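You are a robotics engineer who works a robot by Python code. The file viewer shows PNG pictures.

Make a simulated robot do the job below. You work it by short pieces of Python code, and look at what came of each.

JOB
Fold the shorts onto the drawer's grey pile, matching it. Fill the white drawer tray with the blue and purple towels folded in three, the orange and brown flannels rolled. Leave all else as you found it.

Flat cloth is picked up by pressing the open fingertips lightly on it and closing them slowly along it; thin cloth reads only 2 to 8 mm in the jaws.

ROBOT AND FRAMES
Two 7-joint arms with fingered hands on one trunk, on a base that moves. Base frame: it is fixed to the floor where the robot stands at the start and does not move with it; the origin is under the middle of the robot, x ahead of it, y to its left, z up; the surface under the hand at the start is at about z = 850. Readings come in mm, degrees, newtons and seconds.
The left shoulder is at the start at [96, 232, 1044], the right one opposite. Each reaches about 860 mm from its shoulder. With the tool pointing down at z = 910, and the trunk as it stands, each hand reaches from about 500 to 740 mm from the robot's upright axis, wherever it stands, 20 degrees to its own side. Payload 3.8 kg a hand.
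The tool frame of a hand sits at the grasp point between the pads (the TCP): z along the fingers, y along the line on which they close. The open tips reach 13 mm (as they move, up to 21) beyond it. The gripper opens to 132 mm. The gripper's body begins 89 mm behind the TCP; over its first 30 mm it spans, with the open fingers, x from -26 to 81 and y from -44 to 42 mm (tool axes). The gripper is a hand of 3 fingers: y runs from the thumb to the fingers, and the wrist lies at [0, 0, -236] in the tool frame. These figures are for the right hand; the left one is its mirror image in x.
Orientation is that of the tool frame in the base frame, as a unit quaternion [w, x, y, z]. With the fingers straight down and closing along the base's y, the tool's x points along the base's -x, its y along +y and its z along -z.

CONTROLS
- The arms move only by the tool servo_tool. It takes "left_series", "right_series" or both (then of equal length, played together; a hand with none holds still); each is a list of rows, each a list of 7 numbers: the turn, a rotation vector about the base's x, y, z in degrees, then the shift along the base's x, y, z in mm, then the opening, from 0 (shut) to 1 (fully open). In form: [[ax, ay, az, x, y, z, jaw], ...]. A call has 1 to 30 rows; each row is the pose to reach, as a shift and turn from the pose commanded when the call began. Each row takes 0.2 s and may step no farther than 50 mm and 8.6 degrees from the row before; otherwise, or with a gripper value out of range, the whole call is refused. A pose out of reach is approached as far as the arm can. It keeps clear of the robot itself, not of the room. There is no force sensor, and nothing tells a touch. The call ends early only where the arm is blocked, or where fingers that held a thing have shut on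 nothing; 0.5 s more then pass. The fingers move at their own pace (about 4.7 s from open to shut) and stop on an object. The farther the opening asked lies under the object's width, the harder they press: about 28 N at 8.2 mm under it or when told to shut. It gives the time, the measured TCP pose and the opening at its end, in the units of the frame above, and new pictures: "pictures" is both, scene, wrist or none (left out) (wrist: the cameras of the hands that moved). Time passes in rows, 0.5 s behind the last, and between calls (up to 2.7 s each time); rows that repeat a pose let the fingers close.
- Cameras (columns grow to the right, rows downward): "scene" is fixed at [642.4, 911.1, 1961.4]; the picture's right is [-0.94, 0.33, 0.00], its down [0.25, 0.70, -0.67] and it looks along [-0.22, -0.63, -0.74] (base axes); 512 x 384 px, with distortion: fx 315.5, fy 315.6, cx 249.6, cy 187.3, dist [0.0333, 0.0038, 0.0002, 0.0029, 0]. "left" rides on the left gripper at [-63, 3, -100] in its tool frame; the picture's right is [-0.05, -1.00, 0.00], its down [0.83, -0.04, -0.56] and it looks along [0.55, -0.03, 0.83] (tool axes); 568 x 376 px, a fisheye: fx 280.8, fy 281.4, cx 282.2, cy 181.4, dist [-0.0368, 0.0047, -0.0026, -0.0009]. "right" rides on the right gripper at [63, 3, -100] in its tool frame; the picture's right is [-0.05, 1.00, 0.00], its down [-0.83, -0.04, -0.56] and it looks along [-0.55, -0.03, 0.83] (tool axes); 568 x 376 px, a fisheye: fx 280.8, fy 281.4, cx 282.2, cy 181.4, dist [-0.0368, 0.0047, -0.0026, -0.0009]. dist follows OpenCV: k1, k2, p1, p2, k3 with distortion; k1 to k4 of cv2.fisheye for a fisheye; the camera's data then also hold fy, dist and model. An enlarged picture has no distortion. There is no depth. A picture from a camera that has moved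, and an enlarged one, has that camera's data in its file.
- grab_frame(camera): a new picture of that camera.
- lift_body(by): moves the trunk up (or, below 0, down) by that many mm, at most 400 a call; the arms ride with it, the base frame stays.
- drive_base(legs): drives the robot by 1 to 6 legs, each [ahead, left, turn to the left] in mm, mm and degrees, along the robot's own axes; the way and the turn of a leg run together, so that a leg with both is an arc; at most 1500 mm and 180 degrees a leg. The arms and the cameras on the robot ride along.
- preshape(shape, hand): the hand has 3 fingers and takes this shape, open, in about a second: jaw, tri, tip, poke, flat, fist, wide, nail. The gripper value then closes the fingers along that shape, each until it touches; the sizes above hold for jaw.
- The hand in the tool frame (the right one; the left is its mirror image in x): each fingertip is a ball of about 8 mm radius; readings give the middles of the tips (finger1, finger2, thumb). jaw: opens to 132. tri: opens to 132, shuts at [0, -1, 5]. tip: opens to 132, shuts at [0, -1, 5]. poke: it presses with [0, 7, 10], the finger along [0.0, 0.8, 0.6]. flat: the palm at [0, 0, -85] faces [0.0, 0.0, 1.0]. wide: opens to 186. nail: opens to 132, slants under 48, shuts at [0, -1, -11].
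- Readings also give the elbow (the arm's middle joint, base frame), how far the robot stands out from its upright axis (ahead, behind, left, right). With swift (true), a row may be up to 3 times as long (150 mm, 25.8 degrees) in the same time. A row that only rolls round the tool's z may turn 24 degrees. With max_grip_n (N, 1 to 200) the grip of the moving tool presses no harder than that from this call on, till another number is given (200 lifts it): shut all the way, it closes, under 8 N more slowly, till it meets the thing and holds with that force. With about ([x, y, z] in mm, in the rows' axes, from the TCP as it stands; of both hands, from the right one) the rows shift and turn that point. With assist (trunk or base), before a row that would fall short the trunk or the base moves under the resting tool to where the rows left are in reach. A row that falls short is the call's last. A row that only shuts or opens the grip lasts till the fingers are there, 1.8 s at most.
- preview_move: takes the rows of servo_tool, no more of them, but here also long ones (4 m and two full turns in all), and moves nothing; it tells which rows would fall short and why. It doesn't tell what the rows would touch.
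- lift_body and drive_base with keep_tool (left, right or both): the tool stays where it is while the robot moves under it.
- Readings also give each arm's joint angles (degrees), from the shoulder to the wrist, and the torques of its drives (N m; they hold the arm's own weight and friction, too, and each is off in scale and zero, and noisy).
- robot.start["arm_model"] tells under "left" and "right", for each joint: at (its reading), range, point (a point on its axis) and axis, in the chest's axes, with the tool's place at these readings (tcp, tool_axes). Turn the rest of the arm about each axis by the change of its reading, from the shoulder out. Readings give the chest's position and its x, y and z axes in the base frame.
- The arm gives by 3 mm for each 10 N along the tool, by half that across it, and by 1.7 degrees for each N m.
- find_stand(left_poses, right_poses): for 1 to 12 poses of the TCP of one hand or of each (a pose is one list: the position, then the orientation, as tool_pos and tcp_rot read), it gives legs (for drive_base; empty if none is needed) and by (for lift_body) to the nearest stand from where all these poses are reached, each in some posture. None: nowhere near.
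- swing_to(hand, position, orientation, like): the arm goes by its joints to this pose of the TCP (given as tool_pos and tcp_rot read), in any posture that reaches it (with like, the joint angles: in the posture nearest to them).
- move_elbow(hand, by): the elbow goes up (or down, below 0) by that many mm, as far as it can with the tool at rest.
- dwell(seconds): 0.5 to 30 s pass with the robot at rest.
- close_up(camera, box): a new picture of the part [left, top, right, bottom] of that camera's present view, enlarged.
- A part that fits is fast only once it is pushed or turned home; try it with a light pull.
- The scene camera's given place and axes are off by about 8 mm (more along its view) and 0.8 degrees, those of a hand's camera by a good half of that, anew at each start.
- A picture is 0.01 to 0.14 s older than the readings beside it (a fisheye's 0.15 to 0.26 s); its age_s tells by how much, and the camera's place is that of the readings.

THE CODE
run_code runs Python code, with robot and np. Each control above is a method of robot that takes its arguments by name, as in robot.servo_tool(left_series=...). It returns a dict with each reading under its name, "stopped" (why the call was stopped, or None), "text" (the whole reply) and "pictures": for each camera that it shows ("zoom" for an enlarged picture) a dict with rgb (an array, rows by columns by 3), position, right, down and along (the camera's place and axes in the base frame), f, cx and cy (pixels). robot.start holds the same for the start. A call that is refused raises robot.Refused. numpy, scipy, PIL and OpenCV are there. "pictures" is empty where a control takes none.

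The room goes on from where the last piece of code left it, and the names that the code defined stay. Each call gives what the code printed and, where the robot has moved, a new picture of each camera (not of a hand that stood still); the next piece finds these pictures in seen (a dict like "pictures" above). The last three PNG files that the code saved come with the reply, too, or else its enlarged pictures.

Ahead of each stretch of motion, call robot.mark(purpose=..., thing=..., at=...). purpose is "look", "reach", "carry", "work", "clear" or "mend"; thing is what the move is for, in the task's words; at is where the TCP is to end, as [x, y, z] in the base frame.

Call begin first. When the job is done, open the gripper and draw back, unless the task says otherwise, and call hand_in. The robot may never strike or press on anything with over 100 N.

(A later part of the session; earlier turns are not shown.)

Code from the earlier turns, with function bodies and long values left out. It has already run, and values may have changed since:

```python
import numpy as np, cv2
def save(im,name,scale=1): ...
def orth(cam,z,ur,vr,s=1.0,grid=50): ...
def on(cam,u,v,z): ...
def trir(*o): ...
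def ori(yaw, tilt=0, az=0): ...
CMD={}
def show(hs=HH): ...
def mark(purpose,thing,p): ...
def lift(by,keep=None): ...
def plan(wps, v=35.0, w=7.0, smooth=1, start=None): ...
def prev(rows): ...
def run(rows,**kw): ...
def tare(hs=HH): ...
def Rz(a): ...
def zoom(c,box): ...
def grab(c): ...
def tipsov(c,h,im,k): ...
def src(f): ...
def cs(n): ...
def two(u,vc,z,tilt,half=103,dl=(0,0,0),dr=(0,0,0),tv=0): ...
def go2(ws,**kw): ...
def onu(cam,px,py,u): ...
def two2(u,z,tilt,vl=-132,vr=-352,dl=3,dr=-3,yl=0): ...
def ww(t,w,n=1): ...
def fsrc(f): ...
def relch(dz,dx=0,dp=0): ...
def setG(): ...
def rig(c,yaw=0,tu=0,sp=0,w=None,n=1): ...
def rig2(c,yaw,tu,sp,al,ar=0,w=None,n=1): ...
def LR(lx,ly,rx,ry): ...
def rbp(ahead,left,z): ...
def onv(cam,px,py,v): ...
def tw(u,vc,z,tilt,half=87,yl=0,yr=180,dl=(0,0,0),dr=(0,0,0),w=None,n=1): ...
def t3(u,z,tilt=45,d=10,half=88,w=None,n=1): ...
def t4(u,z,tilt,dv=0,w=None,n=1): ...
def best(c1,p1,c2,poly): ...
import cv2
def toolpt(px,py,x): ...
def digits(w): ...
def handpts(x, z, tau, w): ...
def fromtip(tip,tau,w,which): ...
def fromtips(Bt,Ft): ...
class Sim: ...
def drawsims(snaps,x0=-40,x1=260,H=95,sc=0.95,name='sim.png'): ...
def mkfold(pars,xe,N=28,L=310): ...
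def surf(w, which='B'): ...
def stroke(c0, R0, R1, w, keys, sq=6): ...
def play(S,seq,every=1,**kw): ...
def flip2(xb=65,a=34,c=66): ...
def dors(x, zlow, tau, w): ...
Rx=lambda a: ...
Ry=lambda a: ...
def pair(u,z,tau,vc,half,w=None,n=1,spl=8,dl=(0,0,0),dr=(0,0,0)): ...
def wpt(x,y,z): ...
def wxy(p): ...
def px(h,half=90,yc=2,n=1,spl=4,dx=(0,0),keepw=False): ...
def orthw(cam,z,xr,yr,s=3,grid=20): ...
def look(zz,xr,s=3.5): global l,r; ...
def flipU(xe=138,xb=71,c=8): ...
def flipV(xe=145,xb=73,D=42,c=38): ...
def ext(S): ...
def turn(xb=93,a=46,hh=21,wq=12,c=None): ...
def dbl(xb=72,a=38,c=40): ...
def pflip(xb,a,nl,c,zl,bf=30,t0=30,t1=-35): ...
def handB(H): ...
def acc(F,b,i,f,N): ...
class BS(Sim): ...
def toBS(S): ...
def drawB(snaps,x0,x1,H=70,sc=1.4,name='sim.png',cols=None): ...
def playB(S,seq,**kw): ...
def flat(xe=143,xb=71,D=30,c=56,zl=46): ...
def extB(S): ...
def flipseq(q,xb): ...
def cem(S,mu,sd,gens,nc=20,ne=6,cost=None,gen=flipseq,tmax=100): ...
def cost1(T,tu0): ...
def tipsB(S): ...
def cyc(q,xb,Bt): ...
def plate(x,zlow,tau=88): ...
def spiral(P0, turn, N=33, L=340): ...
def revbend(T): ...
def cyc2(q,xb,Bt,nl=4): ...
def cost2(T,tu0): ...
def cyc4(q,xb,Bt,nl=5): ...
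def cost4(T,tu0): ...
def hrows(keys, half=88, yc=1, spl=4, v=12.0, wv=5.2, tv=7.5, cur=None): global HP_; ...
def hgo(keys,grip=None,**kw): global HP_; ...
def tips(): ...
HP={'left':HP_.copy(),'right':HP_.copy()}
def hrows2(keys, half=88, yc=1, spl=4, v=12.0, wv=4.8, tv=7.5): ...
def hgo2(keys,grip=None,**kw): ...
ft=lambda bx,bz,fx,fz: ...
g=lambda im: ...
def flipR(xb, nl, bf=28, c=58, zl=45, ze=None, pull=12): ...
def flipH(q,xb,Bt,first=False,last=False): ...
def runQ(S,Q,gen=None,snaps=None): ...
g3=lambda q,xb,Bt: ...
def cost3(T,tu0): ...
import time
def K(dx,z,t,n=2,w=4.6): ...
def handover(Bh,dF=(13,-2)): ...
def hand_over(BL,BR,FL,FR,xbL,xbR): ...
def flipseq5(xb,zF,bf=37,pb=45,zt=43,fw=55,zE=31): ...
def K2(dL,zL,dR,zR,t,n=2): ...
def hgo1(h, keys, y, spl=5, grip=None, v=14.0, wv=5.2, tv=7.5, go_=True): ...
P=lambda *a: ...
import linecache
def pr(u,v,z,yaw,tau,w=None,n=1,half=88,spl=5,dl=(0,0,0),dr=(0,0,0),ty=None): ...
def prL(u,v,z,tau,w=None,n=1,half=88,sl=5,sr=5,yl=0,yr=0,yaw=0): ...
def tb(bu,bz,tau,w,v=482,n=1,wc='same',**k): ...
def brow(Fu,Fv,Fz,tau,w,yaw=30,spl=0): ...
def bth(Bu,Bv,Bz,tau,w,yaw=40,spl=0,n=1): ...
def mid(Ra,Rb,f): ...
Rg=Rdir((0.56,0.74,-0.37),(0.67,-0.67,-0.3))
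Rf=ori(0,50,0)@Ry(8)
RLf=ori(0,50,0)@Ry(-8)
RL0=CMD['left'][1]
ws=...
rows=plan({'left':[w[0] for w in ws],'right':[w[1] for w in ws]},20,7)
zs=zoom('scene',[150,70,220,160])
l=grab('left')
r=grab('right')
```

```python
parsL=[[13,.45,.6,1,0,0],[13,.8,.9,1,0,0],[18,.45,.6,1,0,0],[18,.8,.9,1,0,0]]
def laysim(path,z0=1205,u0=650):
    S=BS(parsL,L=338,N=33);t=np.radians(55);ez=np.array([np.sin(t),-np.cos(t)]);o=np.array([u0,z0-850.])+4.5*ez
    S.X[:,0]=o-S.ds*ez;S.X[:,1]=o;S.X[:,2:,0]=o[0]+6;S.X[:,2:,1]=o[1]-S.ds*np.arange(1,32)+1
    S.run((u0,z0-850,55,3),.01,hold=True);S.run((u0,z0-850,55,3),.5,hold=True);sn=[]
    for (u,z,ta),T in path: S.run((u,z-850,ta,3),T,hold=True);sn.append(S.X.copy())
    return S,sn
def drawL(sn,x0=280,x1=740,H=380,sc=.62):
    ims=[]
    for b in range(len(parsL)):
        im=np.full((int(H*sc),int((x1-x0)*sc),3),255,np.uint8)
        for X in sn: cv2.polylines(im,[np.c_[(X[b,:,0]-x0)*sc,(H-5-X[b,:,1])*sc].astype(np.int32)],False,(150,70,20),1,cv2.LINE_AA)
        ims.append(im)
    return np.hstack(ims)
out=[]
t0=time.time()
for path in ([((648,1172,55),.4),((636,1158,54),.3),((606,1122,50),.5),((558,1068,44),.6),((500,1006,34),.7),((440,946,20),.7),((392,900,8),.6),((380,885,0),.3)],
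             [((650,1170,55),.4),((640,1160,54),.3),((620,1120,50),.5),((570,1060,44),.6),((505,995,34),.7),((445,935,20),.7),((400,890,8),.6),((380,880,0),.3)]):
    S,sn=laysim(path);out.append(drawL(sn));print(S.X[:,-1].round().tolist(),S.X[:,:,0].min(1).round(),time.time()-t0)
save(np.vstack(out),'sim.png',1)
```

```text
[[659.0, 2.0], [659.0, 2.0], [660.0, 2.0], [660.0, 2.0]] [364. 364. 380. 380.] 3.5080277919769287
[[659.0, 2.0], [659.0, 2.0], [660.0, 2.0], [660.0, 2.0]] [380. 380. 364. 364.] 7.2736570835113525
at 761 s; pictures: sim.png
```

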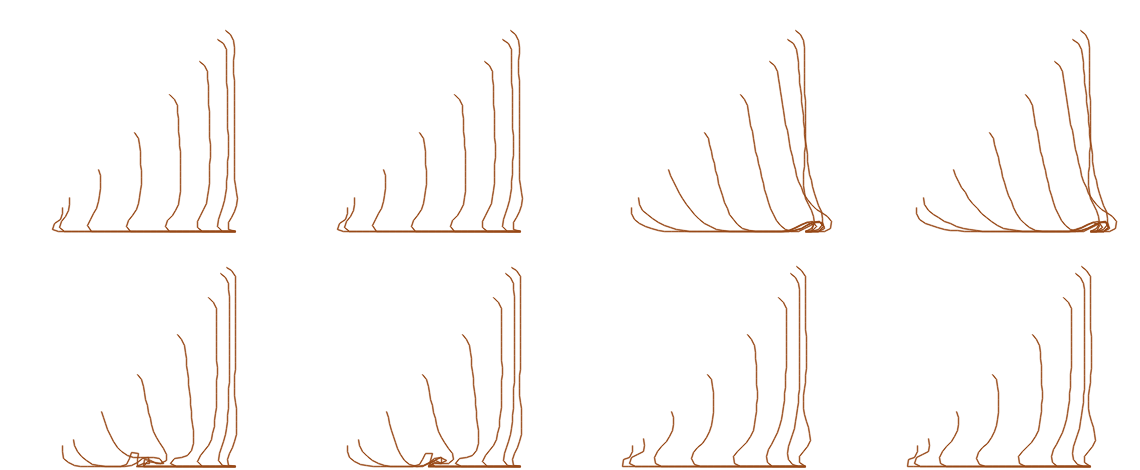

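```python
mark('work','brown flannel',(445,-377,970))
VC=-292
r_=go2([pair(646,1200,55,VC,87,n=5),pair(646,1192,55,VC,87,n=1),pair(632,1168,54,VC,87,n=2),pair(606,1138,50,VC,87),pair(560,1088,44,VC,87),pair(502,1028,34,VC,87),pair(445,970,20,VC,87)],v=20)
show()
zs=zoom('scene',[150,105,250,200]);save(zs['rgb'],'z.png',2)
l=grab('left');r=grab('right');save(np.hstack([l['rgb'],r['rgb']]),'h.png',1.5)
save(orth(zs,853,(340,700),(-460,-120),2,20),'o.png',1)
```

```text
24 rows: every row is in reach
left tcp [ 445.4 -205.   968.6] cmd [ 445. -205.  970.] z [ 0.34 -0.14 -0.93] y [0.94 0.   0.34] w 0.0 elbow [ 352.   124.5 1150.9] 
   q [133.2, 69.7, -66.9, 129.9, -81.4, 87.2, -89.2] tq [13.63, 2.5, 4.52, -1.95, -0.27, -0.46, -0.04] 
   tips [[-12.2, 4.7, 6.1], [12.1, 5.5, 4.5], [0.5, -6.7, 5.1]]
right tcp [ 445.2 -379.   968.5] cmd [ 445. -379.  970.] z [ 0.34  0.14 -0.93] y [ 0.94 -0.    0.34] w 0.0 elbow [ 368.2 -703.8 1126.9] 
   q [126.5, 67.9, -58.4, 130.2, -83.0, 92.8, -87.7] tq [14.27, 1.34, 4.31, -2.87, -0.24, -0.09, -0.13] 
   tips [[11.6, 4.8, 6.1], [-12.3, 5.0, 7.6], [0.0, -7.7, 3.3]]
base [  12.7 -296.     0.3] chest [  65. -293. 1028.] trunk [-329.0, 153.0] out [470.0, 280.0, 480.0, 480.0] t 765.8
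at 766 s; pictures: scene, right, left, z.png, h.png, o.png
```

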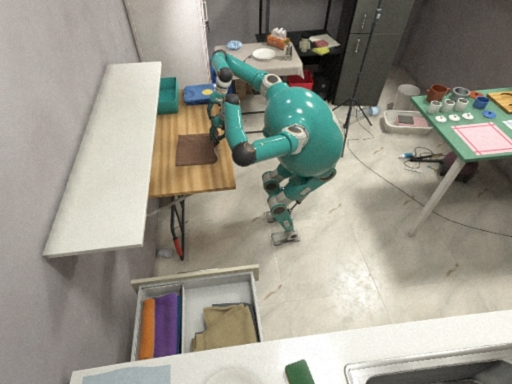

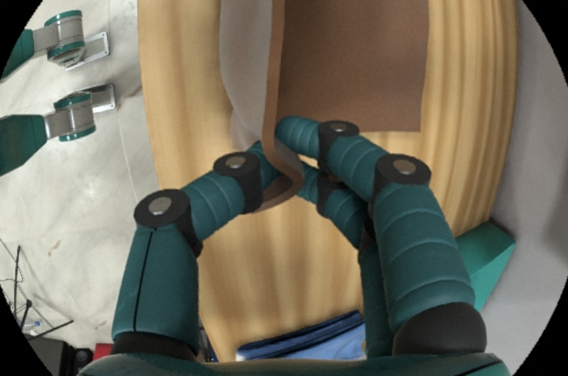

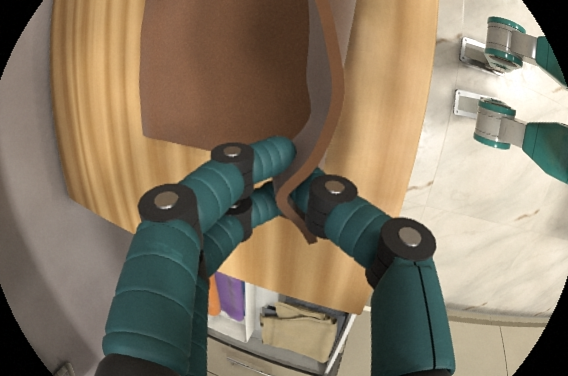

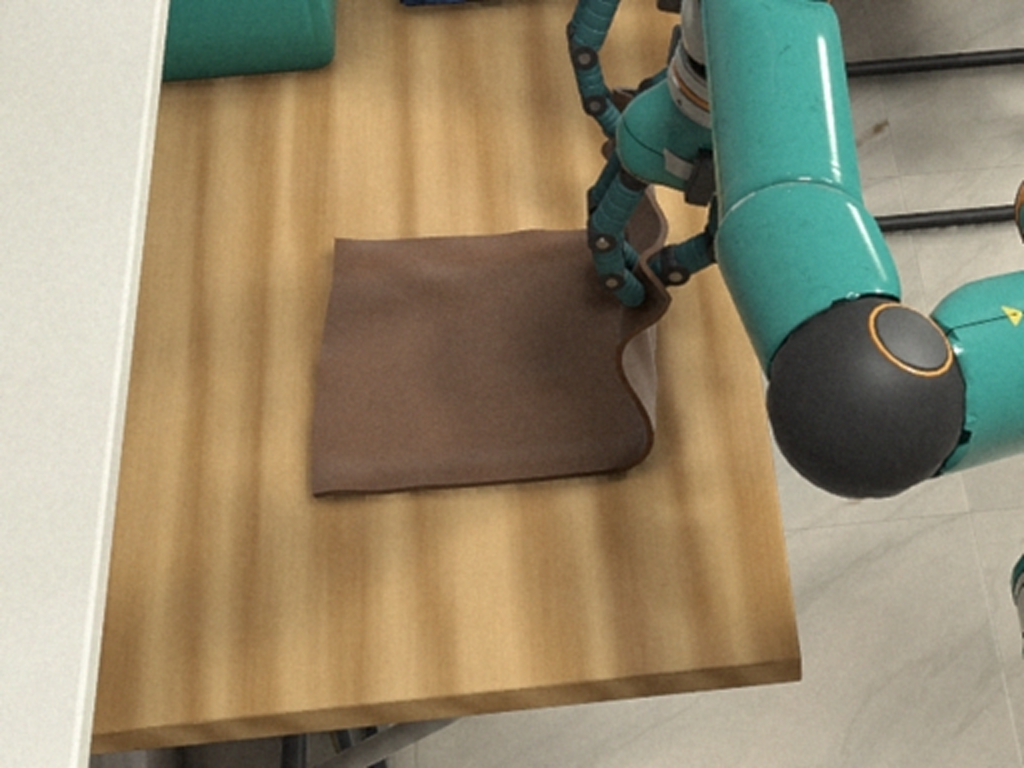

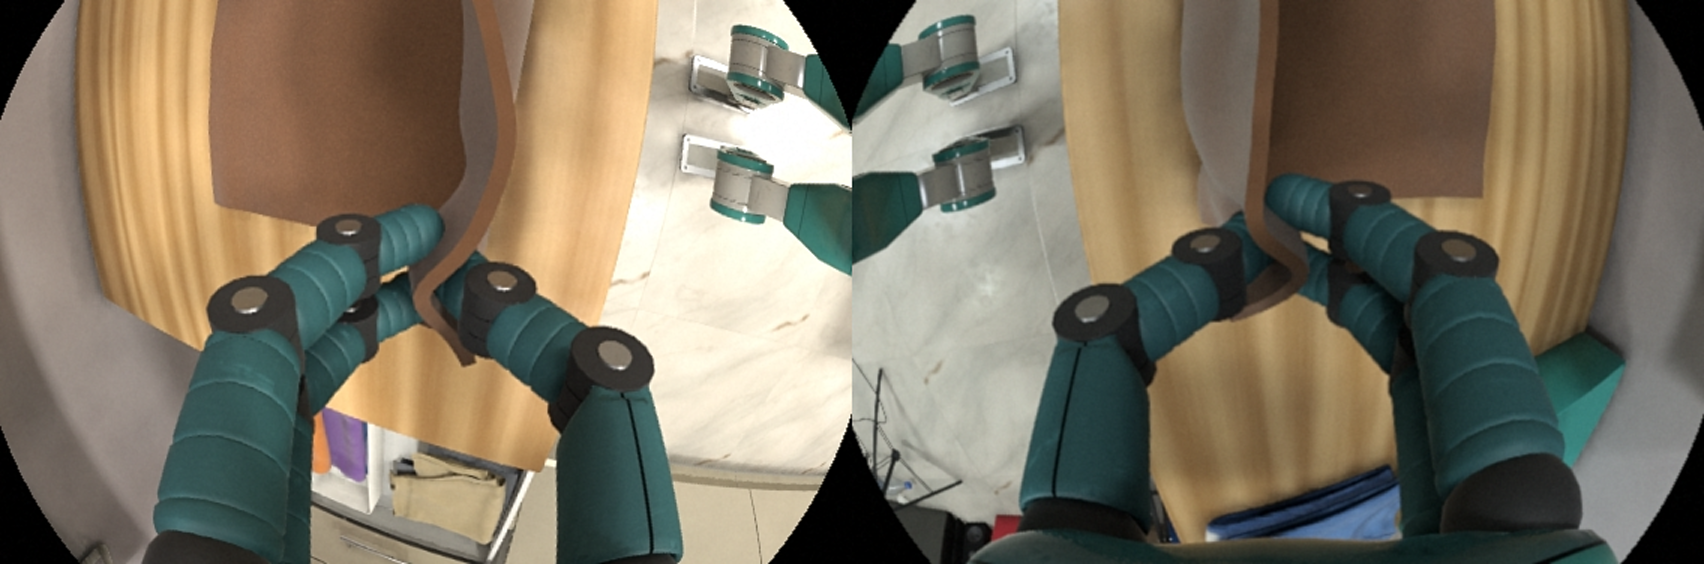

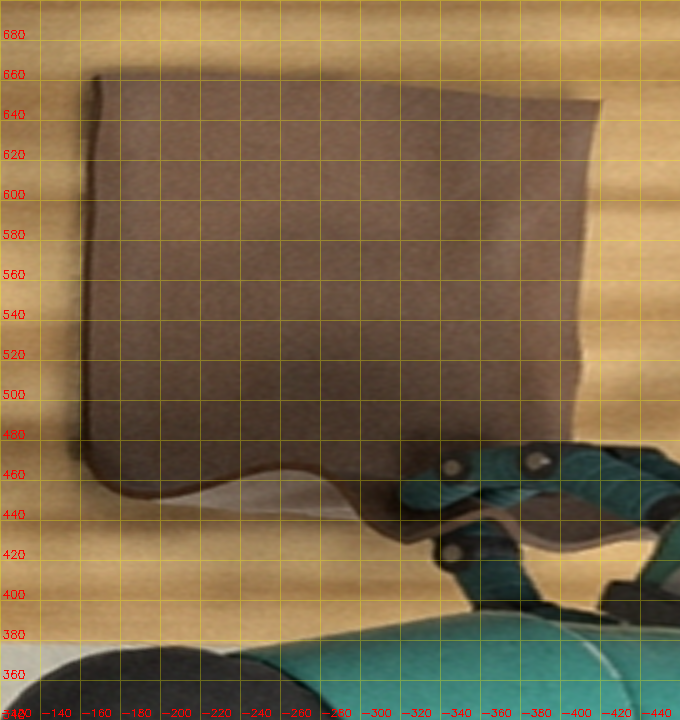

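```python
print(on(l,216/1.5,203/1.5,853),on(r,630/1.5,197/1.5,853),on(l,655/1.5,20/1.5,850),on(r,(1062-852)/1.5,20/1.5,850))
WF=dict(O=np.array([318.,-284.]),az=-2.,dz={'left':0.5,'right':1.5})
print(wxy(CMD['left'][0]),wxy(CMD['right'][0]))
mark('work','brown flannel',tuple(wpt(70,-88,22)))
ws=[px((102,88,10,0),half=88,spl=7,keepw=True,yc=-2),px((74,56,0,0),half=89,yc=-1,spl=6,keepw=True),px((66,37,-8,0),half=89,yc=0,spl=5,keepw=True),px((70,22,-14,0),half=89,yc=0,spl=4,keepw=True,n=2)]
r_=go2(ws,v=14)
tips();look(10,(20,180))
zs=zoom('scene',[170,125,240,185]);save(zs['rgb'],'z.png',2)
```

```text
[ 654.8 -169.4  853. ] [ 652.3 -420.4  853. ] [ 372.7 -311.3  850. ] [ 376.9 -284.4  850. ]
[124.16557479  83.38411142 120.        ] [130.23808722 -90.50989249 120.        ]
11 rows: every row is in reach
left w 0.0 tcp [70.6 89.4 22.1] [[74.7, 76.5, 15.8], [74.7, 101.2, 15.6], [63.0, 88.8, 18.4]] F [7. 3. 5.]
right w 0.0 tcp [ 69.6 -89.4  23.7] [[73.1, -77.2, 18.1], [72.4, -101.1, 14.2], [61.3, -89.1, 22.4]] F [-1.9  0.  11.2]
at 770 s; pictures: scene, right, left, o.png, z.png
```

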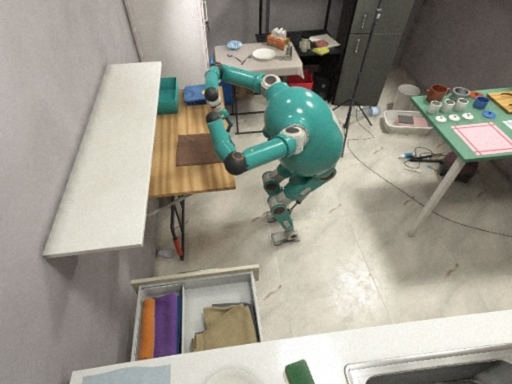

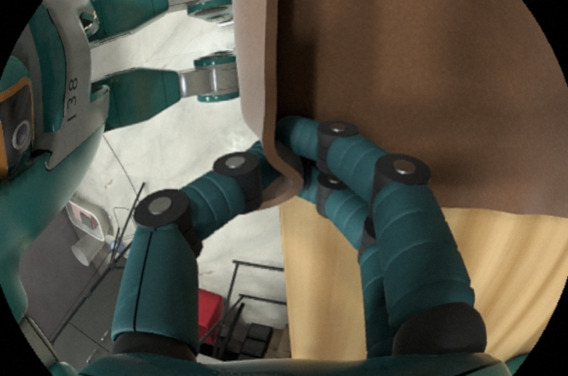

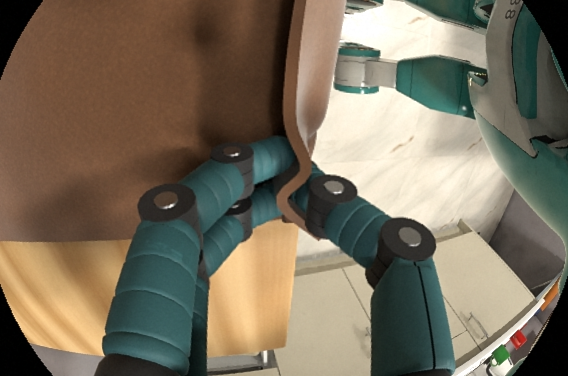

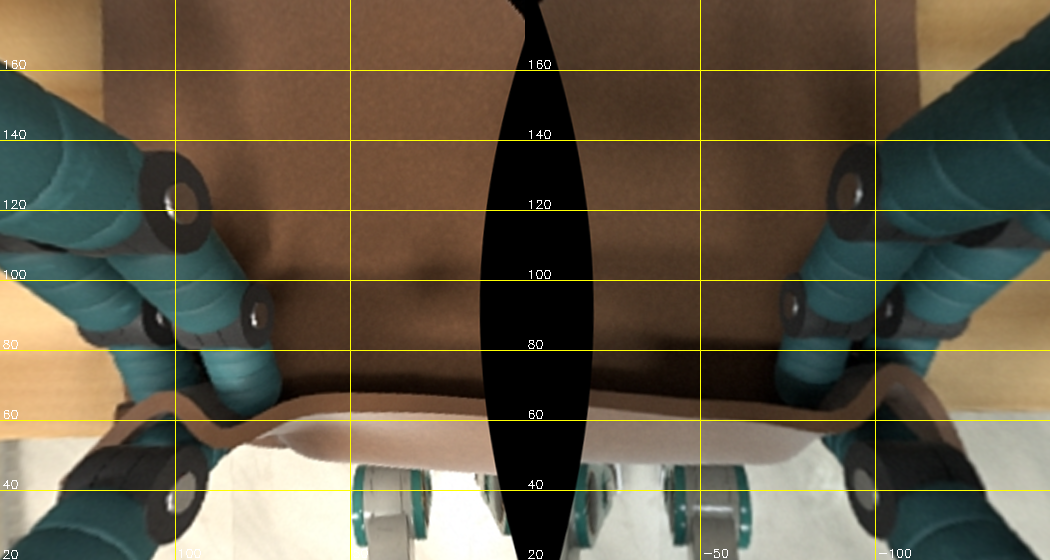

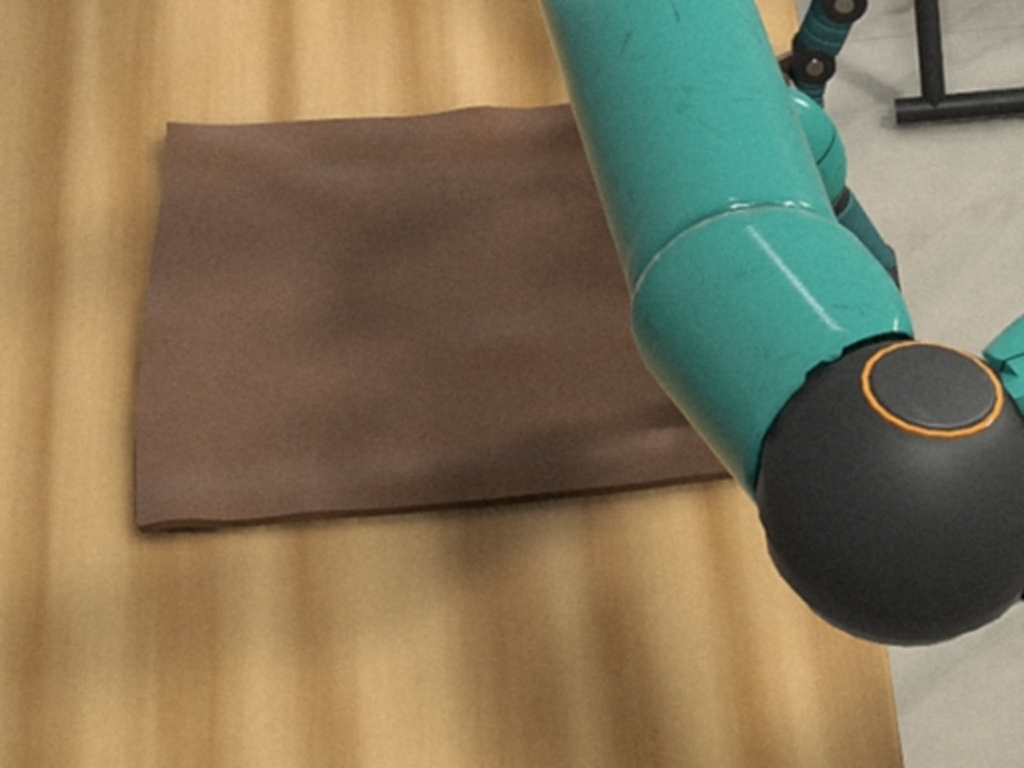

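```python
tare()
mark('work','brown flannel',tuple(wpt(146,-88,18)))
r_=go2([px((71,16.6,-14,0),half=89,yc=0,keepw=True,n=2,spl=3),px((146,16.6,-14,0),half=89,yc=0,keepw=True,spl=3)],v=9)
tips();look(10,(80,240))
zs=zoom('scene',[155,120,235,185]);save(zs['rgb'],'z.png',2)
```

```text
11 rows: every row is in reach
left w 0.0 tcp [145.3  89.1  17.4] [[147.5, 76.8, 10.7], [149.4, 101.0, 11.0], [137.7, 88.6, 13.7]] F [-2.  -1.6 -2.1]
right w 0.0 tcp [144.4 -89.   22.7] [[147.8, -77.0, 16.8], [148.5, -100.5, 14.3], [136.1, -88.8, 21.4]] F [-4.3  0.2  5.2]
at 773 s; pictures: scene, right, left, o.png, z.png
```

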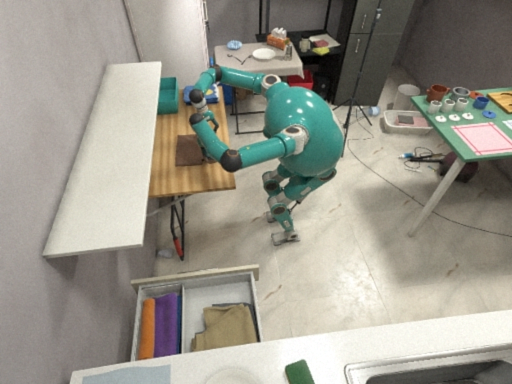

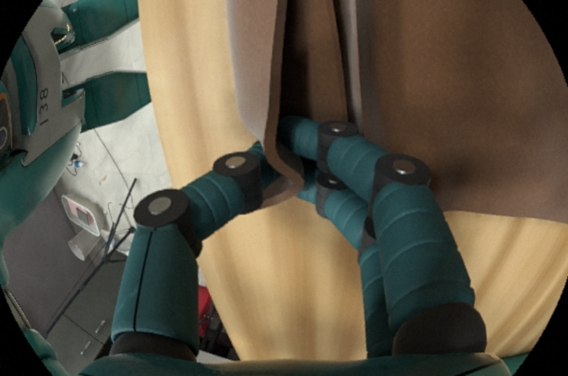

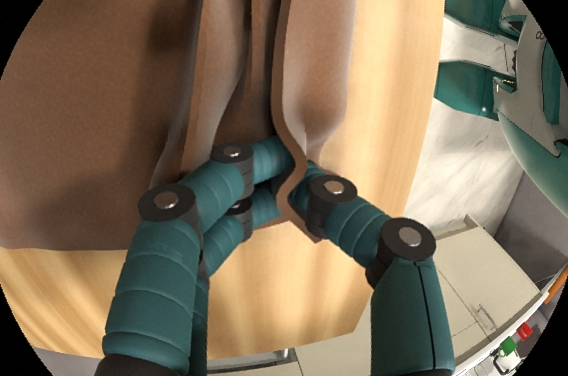

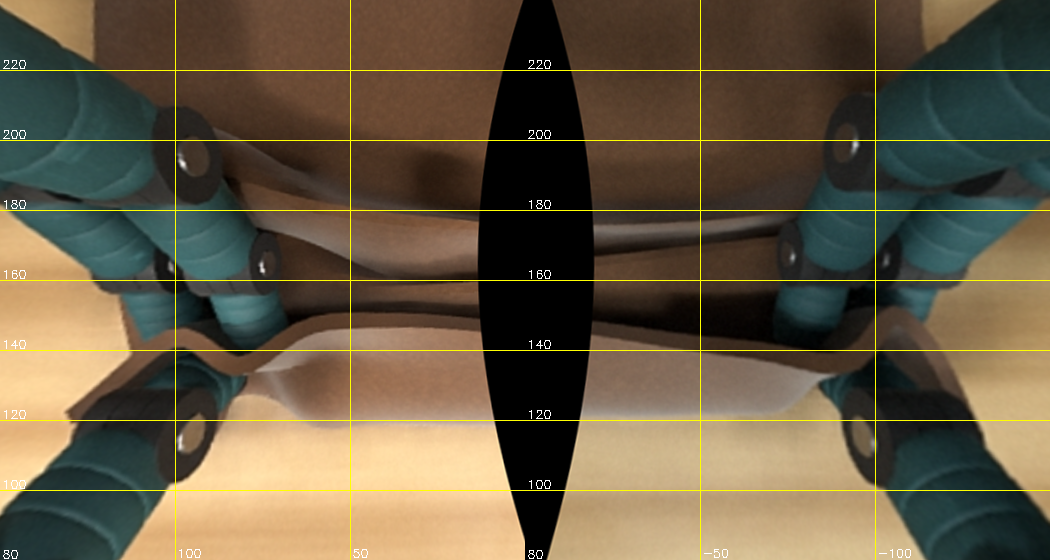

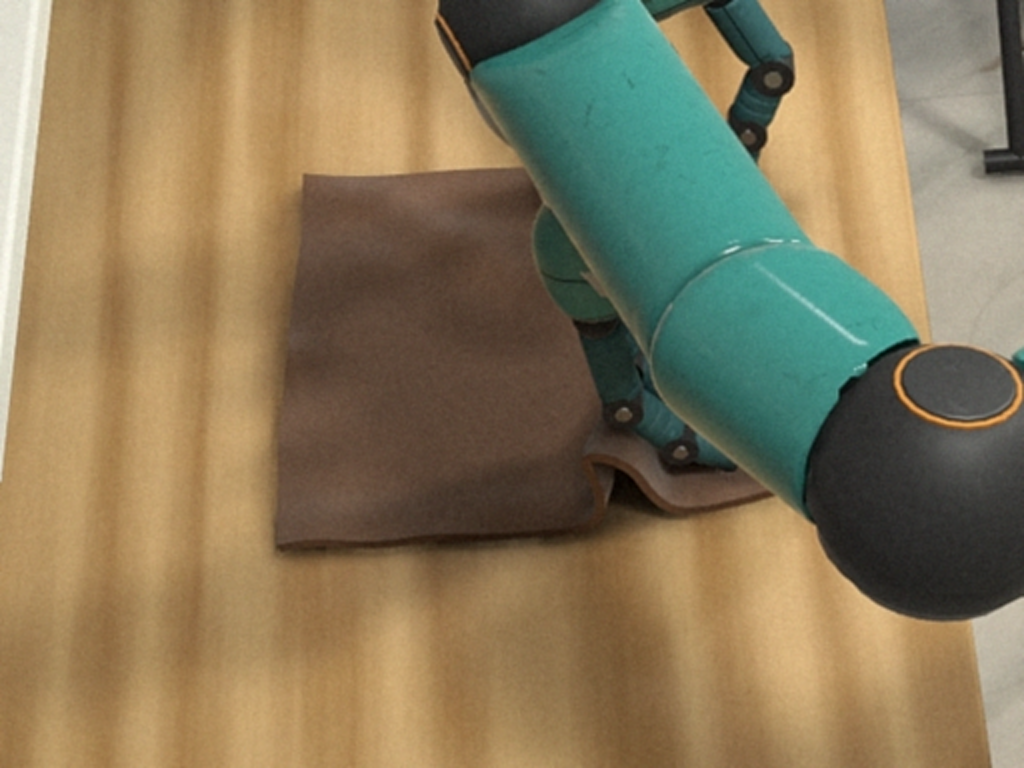

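```python
zA=zoom('scene',[170,125,240,185])
print(wxy(on(zA,137/2,528/2,853)),wxy(on(zA,168/2,123/2,853)),wxy(on(zs,277/2,545/2,853)),wxy(on(zs,304/2,175/2,853)))
HP['left']=np.array([146,16.6,-14,0.]);HP['right']=HP['left'].copy()
keys=[([76,20,-14,0],None,2),(ft(68,22,108,18),None,2),(ft(62,40,105,45),None,2),(ft(36,9,82,14.6),None,2),(ft(60,9,81,15),None,2),([62,44,0,4],None,2),([85,41,-28,4],None,2),([100,23,-37,4],None,2),(fromtip((100,22),31,16,'B'),None,2)]
rows,h=hrows2(keys,half=88,yc=0,spl=5);prev(rows)
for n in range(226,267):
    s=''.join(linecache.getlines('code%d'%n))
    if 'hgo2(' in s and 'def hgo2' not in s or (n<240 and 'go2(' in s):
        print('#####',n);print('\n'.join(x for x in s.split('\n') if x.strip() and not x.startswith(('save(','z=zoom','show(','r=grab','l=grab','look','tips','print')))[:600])
```

```text
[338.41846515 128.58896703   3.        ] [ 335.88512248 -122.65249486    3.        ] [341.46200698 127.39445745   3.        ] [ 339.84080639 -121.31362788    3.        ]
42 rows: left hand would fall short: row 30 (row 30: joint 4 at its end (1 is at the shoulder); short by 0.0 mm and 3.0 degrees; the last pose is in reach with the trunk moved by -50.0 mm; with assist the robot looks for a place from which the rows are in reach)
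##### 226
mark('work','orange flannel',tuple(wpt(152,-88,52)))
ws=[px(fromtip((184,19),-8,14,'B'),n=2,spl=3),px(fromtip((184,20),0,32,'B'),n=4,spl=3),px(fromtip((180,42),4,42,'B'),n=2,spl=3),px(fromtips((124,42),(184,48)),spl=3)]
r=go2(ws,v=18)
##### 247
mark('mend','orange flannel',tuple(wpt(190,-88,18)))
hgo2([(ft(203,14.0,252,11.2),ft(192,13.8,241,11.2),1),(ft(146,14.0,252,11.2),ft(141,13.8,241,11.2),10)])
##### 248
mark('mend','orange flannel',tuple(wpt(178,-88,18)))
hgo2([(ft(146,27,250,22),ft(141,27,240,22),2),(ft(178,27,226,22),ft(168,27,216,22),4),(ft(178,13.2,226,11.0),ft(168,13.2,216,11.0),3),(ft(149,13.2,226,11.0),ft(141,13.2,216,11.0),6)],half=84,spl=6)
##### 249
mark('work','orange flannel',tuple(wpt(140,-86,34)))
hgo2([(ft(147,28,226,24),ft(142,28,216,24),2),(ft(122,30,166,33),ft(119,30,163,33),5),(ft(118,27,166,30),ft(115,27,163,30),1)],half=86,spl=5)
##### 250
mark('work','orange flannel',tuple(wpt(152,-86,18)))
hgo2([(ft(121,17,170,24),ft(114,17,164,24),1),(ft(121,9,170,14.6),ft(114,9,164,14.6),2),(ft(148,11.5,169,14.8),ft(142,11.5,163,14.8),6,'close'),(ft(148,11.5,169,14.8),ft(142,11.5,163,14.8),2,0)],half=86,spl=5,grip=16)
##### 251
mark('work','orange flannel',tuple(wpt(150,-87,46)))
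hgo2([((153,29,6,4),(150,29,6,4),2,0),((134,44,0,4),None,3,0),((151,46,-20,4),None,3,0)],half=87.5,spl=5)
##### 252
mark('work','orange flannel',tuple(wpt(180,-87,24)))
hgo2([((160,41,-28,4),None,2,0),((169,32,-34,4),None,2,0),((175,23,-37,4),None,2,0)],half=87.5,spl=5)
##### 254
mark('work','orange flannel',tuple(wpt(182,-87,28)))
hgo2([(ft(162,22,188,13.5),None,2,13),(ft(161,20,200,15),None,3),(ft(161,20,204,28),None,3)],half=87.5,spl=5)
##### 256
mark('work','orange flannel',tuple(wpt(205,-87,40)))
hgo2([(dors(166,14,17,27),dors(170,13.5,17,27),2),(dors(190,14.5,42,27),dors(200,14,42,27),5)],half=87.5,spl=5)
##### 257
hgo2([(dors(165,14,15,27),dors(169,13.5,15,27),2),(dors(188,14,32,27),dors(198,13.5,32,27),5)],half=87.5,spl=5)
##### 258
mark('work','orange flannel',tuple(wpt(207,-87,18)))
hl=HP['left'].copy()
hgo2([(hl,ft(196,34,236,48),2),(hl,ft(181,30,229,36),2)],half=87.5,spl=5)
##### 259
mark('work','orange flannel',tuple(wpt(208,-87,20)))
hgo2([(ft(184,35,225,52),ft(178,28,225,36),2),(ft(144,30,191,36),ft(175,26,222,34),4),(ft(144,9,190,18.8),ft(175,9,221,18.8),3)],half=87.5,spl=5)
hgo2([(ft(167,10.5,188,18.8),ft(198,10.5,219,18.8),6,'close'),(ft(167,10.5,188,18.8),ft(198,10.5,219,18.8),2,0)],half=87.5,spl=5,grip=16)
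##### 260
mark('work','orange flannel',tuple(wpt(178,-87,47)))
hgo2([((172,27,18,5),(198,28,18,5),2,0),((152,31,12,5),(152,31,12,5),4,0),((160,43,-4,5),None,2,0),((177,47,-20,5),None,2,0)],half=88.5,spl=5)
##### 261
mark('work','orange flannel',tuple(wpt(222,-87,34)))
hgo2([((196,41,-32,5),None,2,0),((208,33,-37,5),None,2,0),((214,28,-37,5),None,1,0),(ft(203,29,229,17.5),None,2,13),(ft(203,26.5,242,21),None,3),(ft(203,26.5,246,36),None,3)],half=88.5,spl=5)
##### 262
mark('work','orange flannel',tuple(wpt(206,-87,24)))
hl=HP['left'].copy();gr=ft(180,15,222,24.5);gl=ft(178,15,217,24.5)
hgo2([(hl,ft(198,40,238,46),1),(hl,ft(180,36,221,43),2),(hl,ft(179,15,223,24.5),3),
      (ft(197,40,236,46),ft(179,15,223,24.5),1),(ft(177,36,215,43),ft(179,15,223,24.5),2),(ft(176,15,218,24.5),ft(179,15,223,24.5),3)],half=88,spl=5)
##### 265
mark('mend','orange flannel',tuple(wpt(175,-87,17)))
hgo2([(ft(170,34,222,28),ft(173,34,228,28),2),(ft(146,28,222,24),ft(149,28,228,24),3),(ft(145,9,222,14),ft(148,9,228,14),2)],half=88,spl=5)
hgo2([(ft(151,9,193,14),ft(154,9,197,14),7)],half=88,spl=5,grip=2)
at 773 s; pictures: scene, 1323_zoom.png
```

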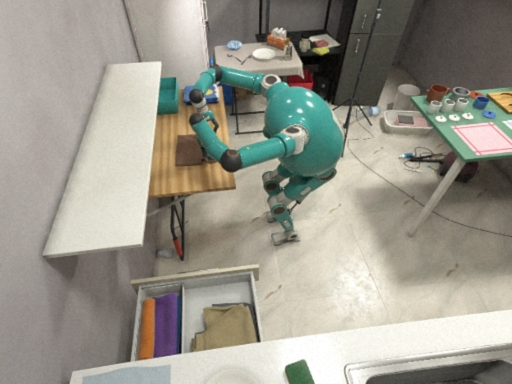

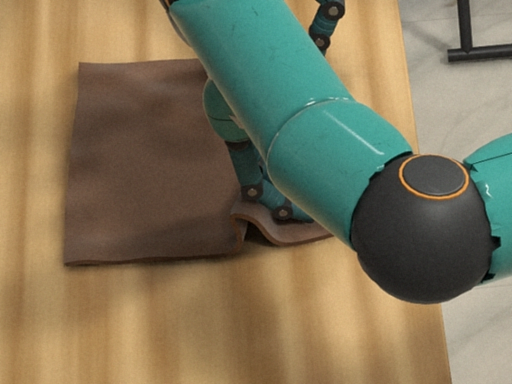

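```python
mark('mend','brown flannel',tuple(wpt(74,-88,20)))
HP['left']=np.array([146,16.6,-14,0.]);HP['right']=HP['left'].copy()
hgo2([([140,16.4,-14,0],[140,19.6,-14,0],1,0),([74,16.4,-14,0],[74,19.6,-14,0],6,0)],half=89,yc=0,spl=3)
tips();look(10,(20,180))
zs=zoom('scene',[155,120,235,185]);save(zs['rgb'],'z.png',2)
```

```text
7 rows: every row is in reach
left w 0.0 tcp [75.8 89.2 17.9] [[79.4, 76.8, 11.3], [79.9, 101.0, 11.5], [68.2, 88.6, 14.1]] F [ 0.5 -1.4  2.6]
right w 0.0 tcp [ 75.5 -89.7  23.2] [[79.0, -77.6, 17.4], [80.1, -101.1, 14.0], [69.0, -88.5, 20.5]] F [2.  0.8 1.4]
at 775 s; pictures: scene, right, left, o.png, z.png
```

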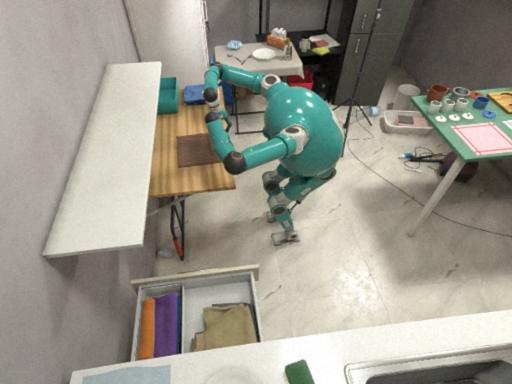

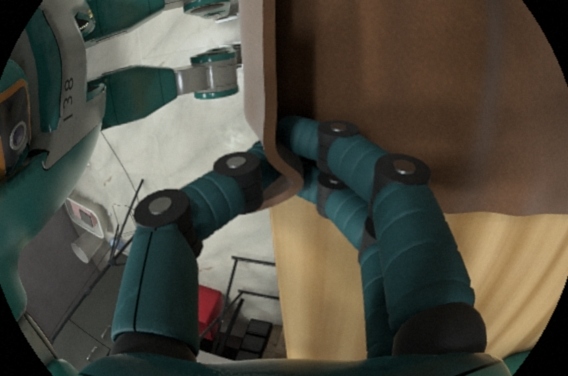

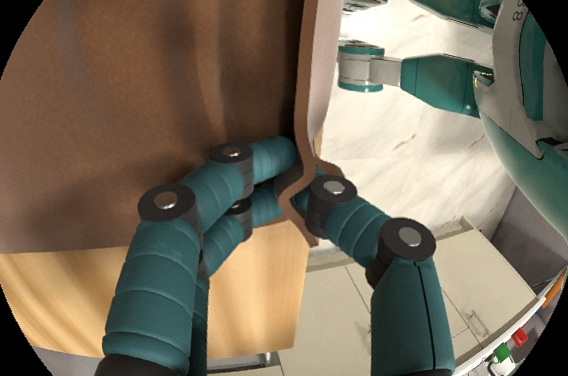

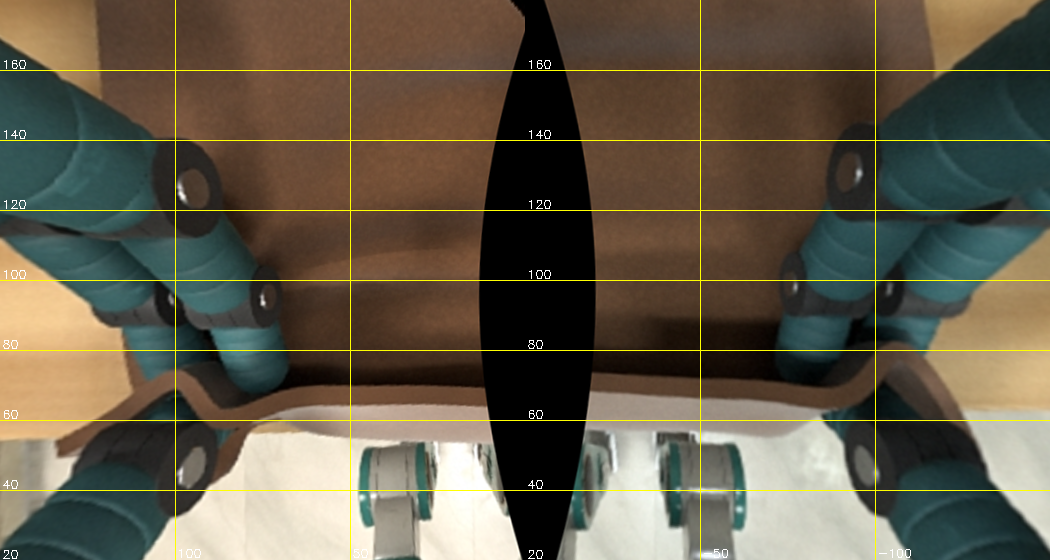

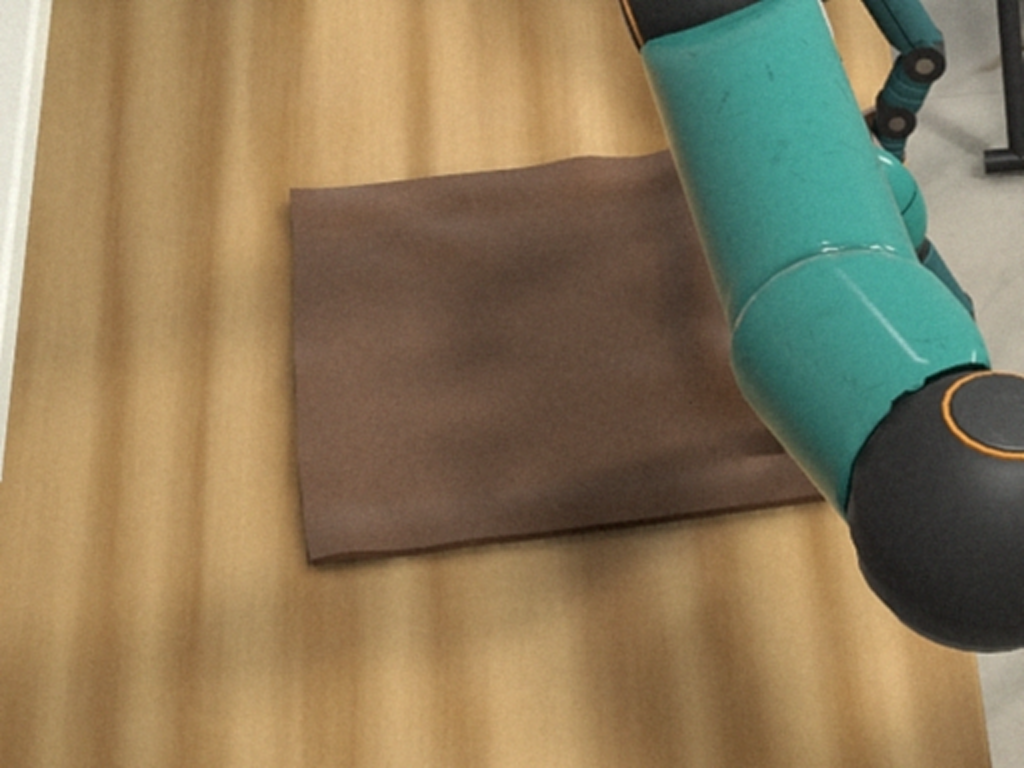

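```python
print(wxy(on(zs,310/2,560/2,853)),wxy(on(zs,291/2,189/2,853)),wxy(on(zs,820/2,500/2,853)),wxy(on(zs,665/2,152/2,853)))
save(np.hstack([zoom('left',[220,100,400,280])['rgb'],zoom('right',[170,80,350,260])['rgb']]),'h.png',1.3)
look(4,(20,300),2.5)
```

```text
[327.28302915 138.00608257   3.        ] [ 345.50211619 -111.51007896    3.        ] [112.09578332 125.28840873   3.        ] [ 172.08464751 -119.76729141    3.        ]
at 775 s; pictures: h.png, o.png
```

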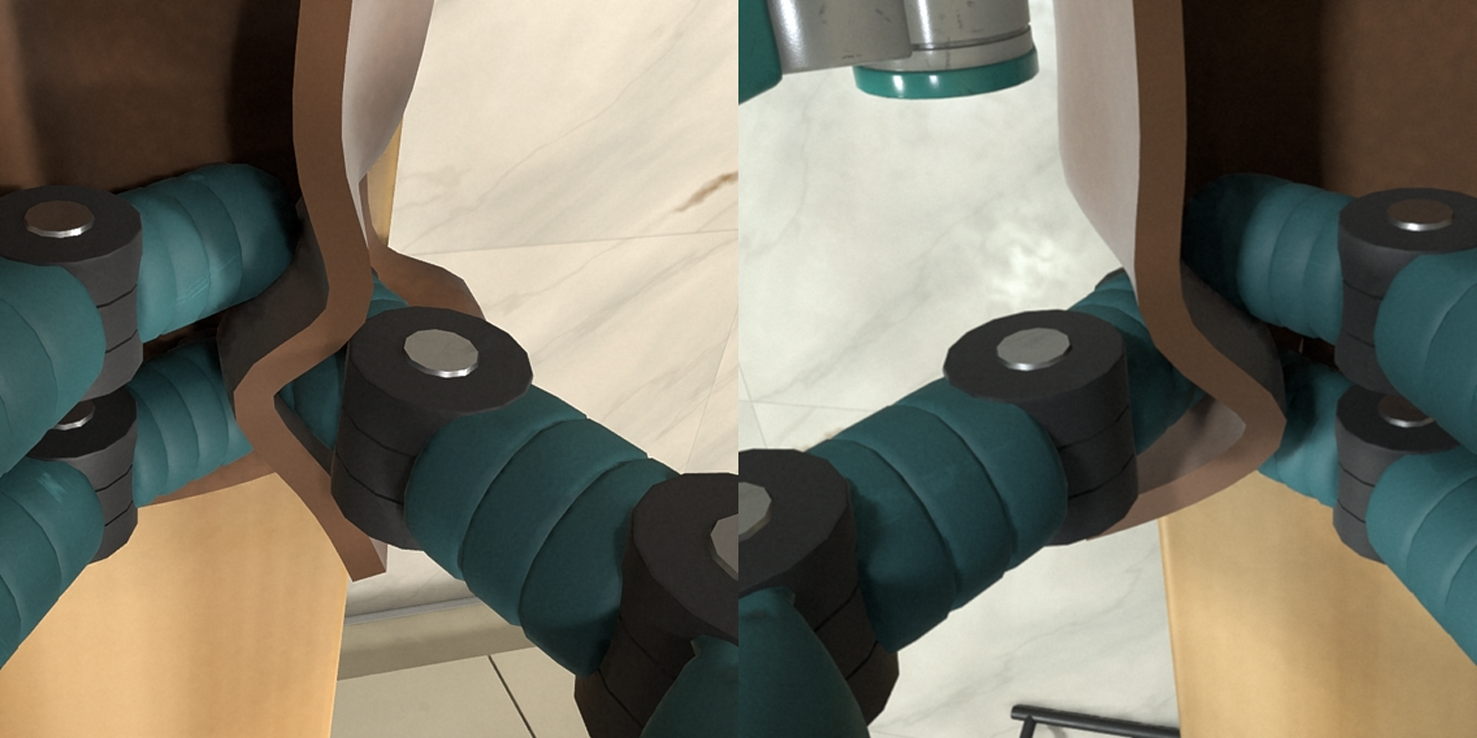

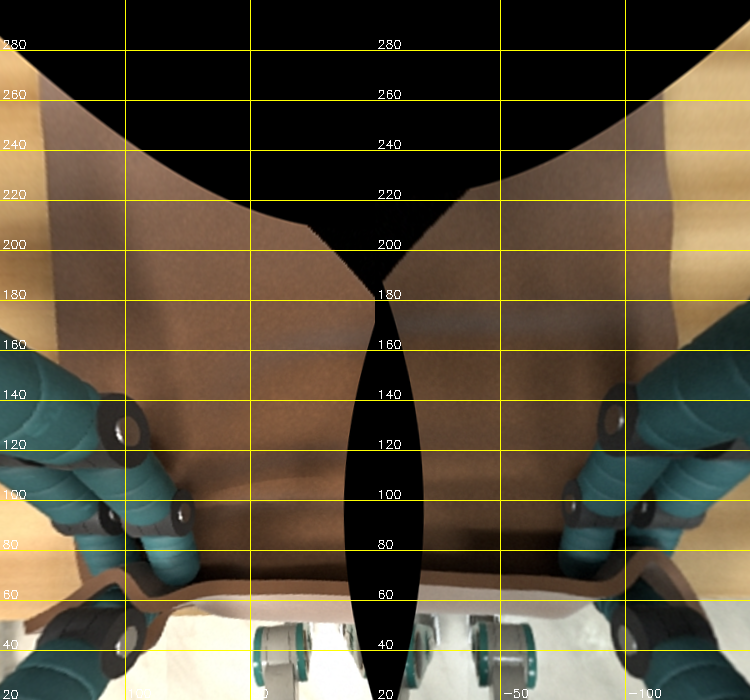

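```python
c75=wpt(75,3,0)[:2]
WF['az']=2.0;WF['O']=c75-Rz(2.0)[:2,:2]@np.array([75,0.])
print(wxy(CMD['left'][0]),wxy(CMD['right'][0]))
HP['left']=np.array([80,16.4,-14,0.]);HP['right']=np.array([68,19.6,-14,0.])
mark('work','brown flannel',tuple(wpt(92,-88,24)))
keys=[([78,21,-16,0],[71,23,-16,0],1,0),([76,22,-20,0],[76,23,-20,0],1,0),
      (ft(70,21,100,15),ft(70,22,100,16),3,14),(ft(76,17.5,110,22),ft(76,18,110,23),2)]
hgo2(keys,half=89,yc=-2,spl=4)
tips();look(10,(20,180))
```

```text
[80.00149269 85.8602648  16.9       ] [ 67.58484037 -91.70613615  21.1       ]
8 rows: every row is in reach
left w 17.2 tcp [93.5 86.3 24.4] [[111.0, 73.8, 22.3], [110.4, 98.2, 20.4], [76.5, 86.2, 18.3]] F [-4.3  2.2  4.1]
right w 17.5 tcp [ 92.4 -91.4  25.1] [[109.1, -79.3, 23.6], [112.3, -103.3, 21.2], [75.5, -90.7, 18.8]] F [-0.6 -1.  -2.8]
at 777 s; pictures: scene, right, left, o.png
```

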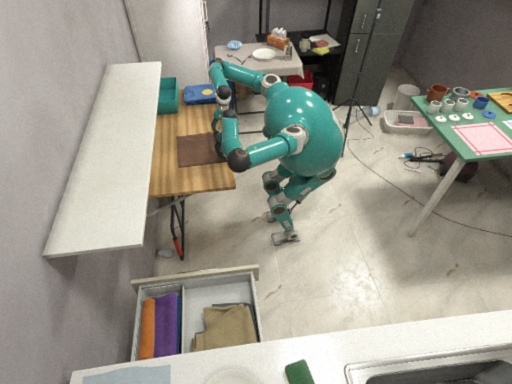

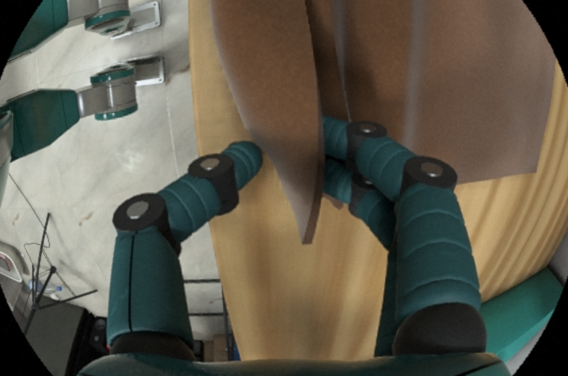

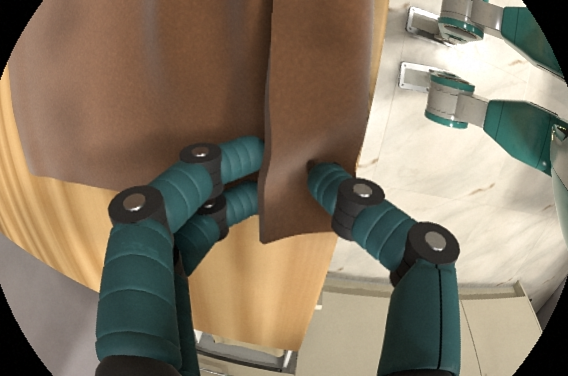

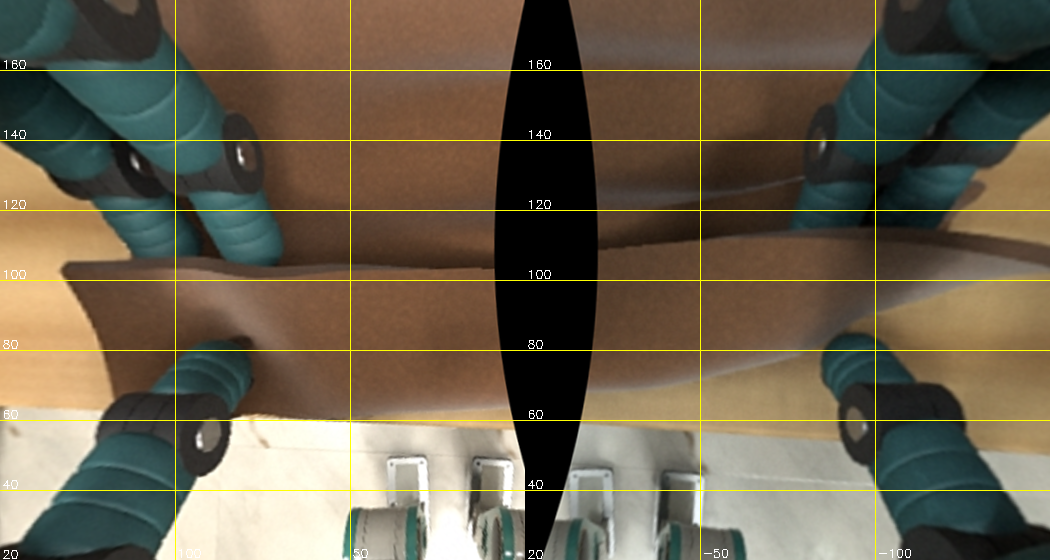

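```python
save(np.hstack([zoom('left',[180,60,400,280])['rgb'],zoom('right',[190,60,410,280])['rgb']]),'h.png',1.4)
zs=zoom('scene',[170,120,240,180]);save(zs['rgb'],'z.png',2)
look(4,(20,360),2.2)
```

```text
at 777 s; pictures: h.png, z.png, o.png
```

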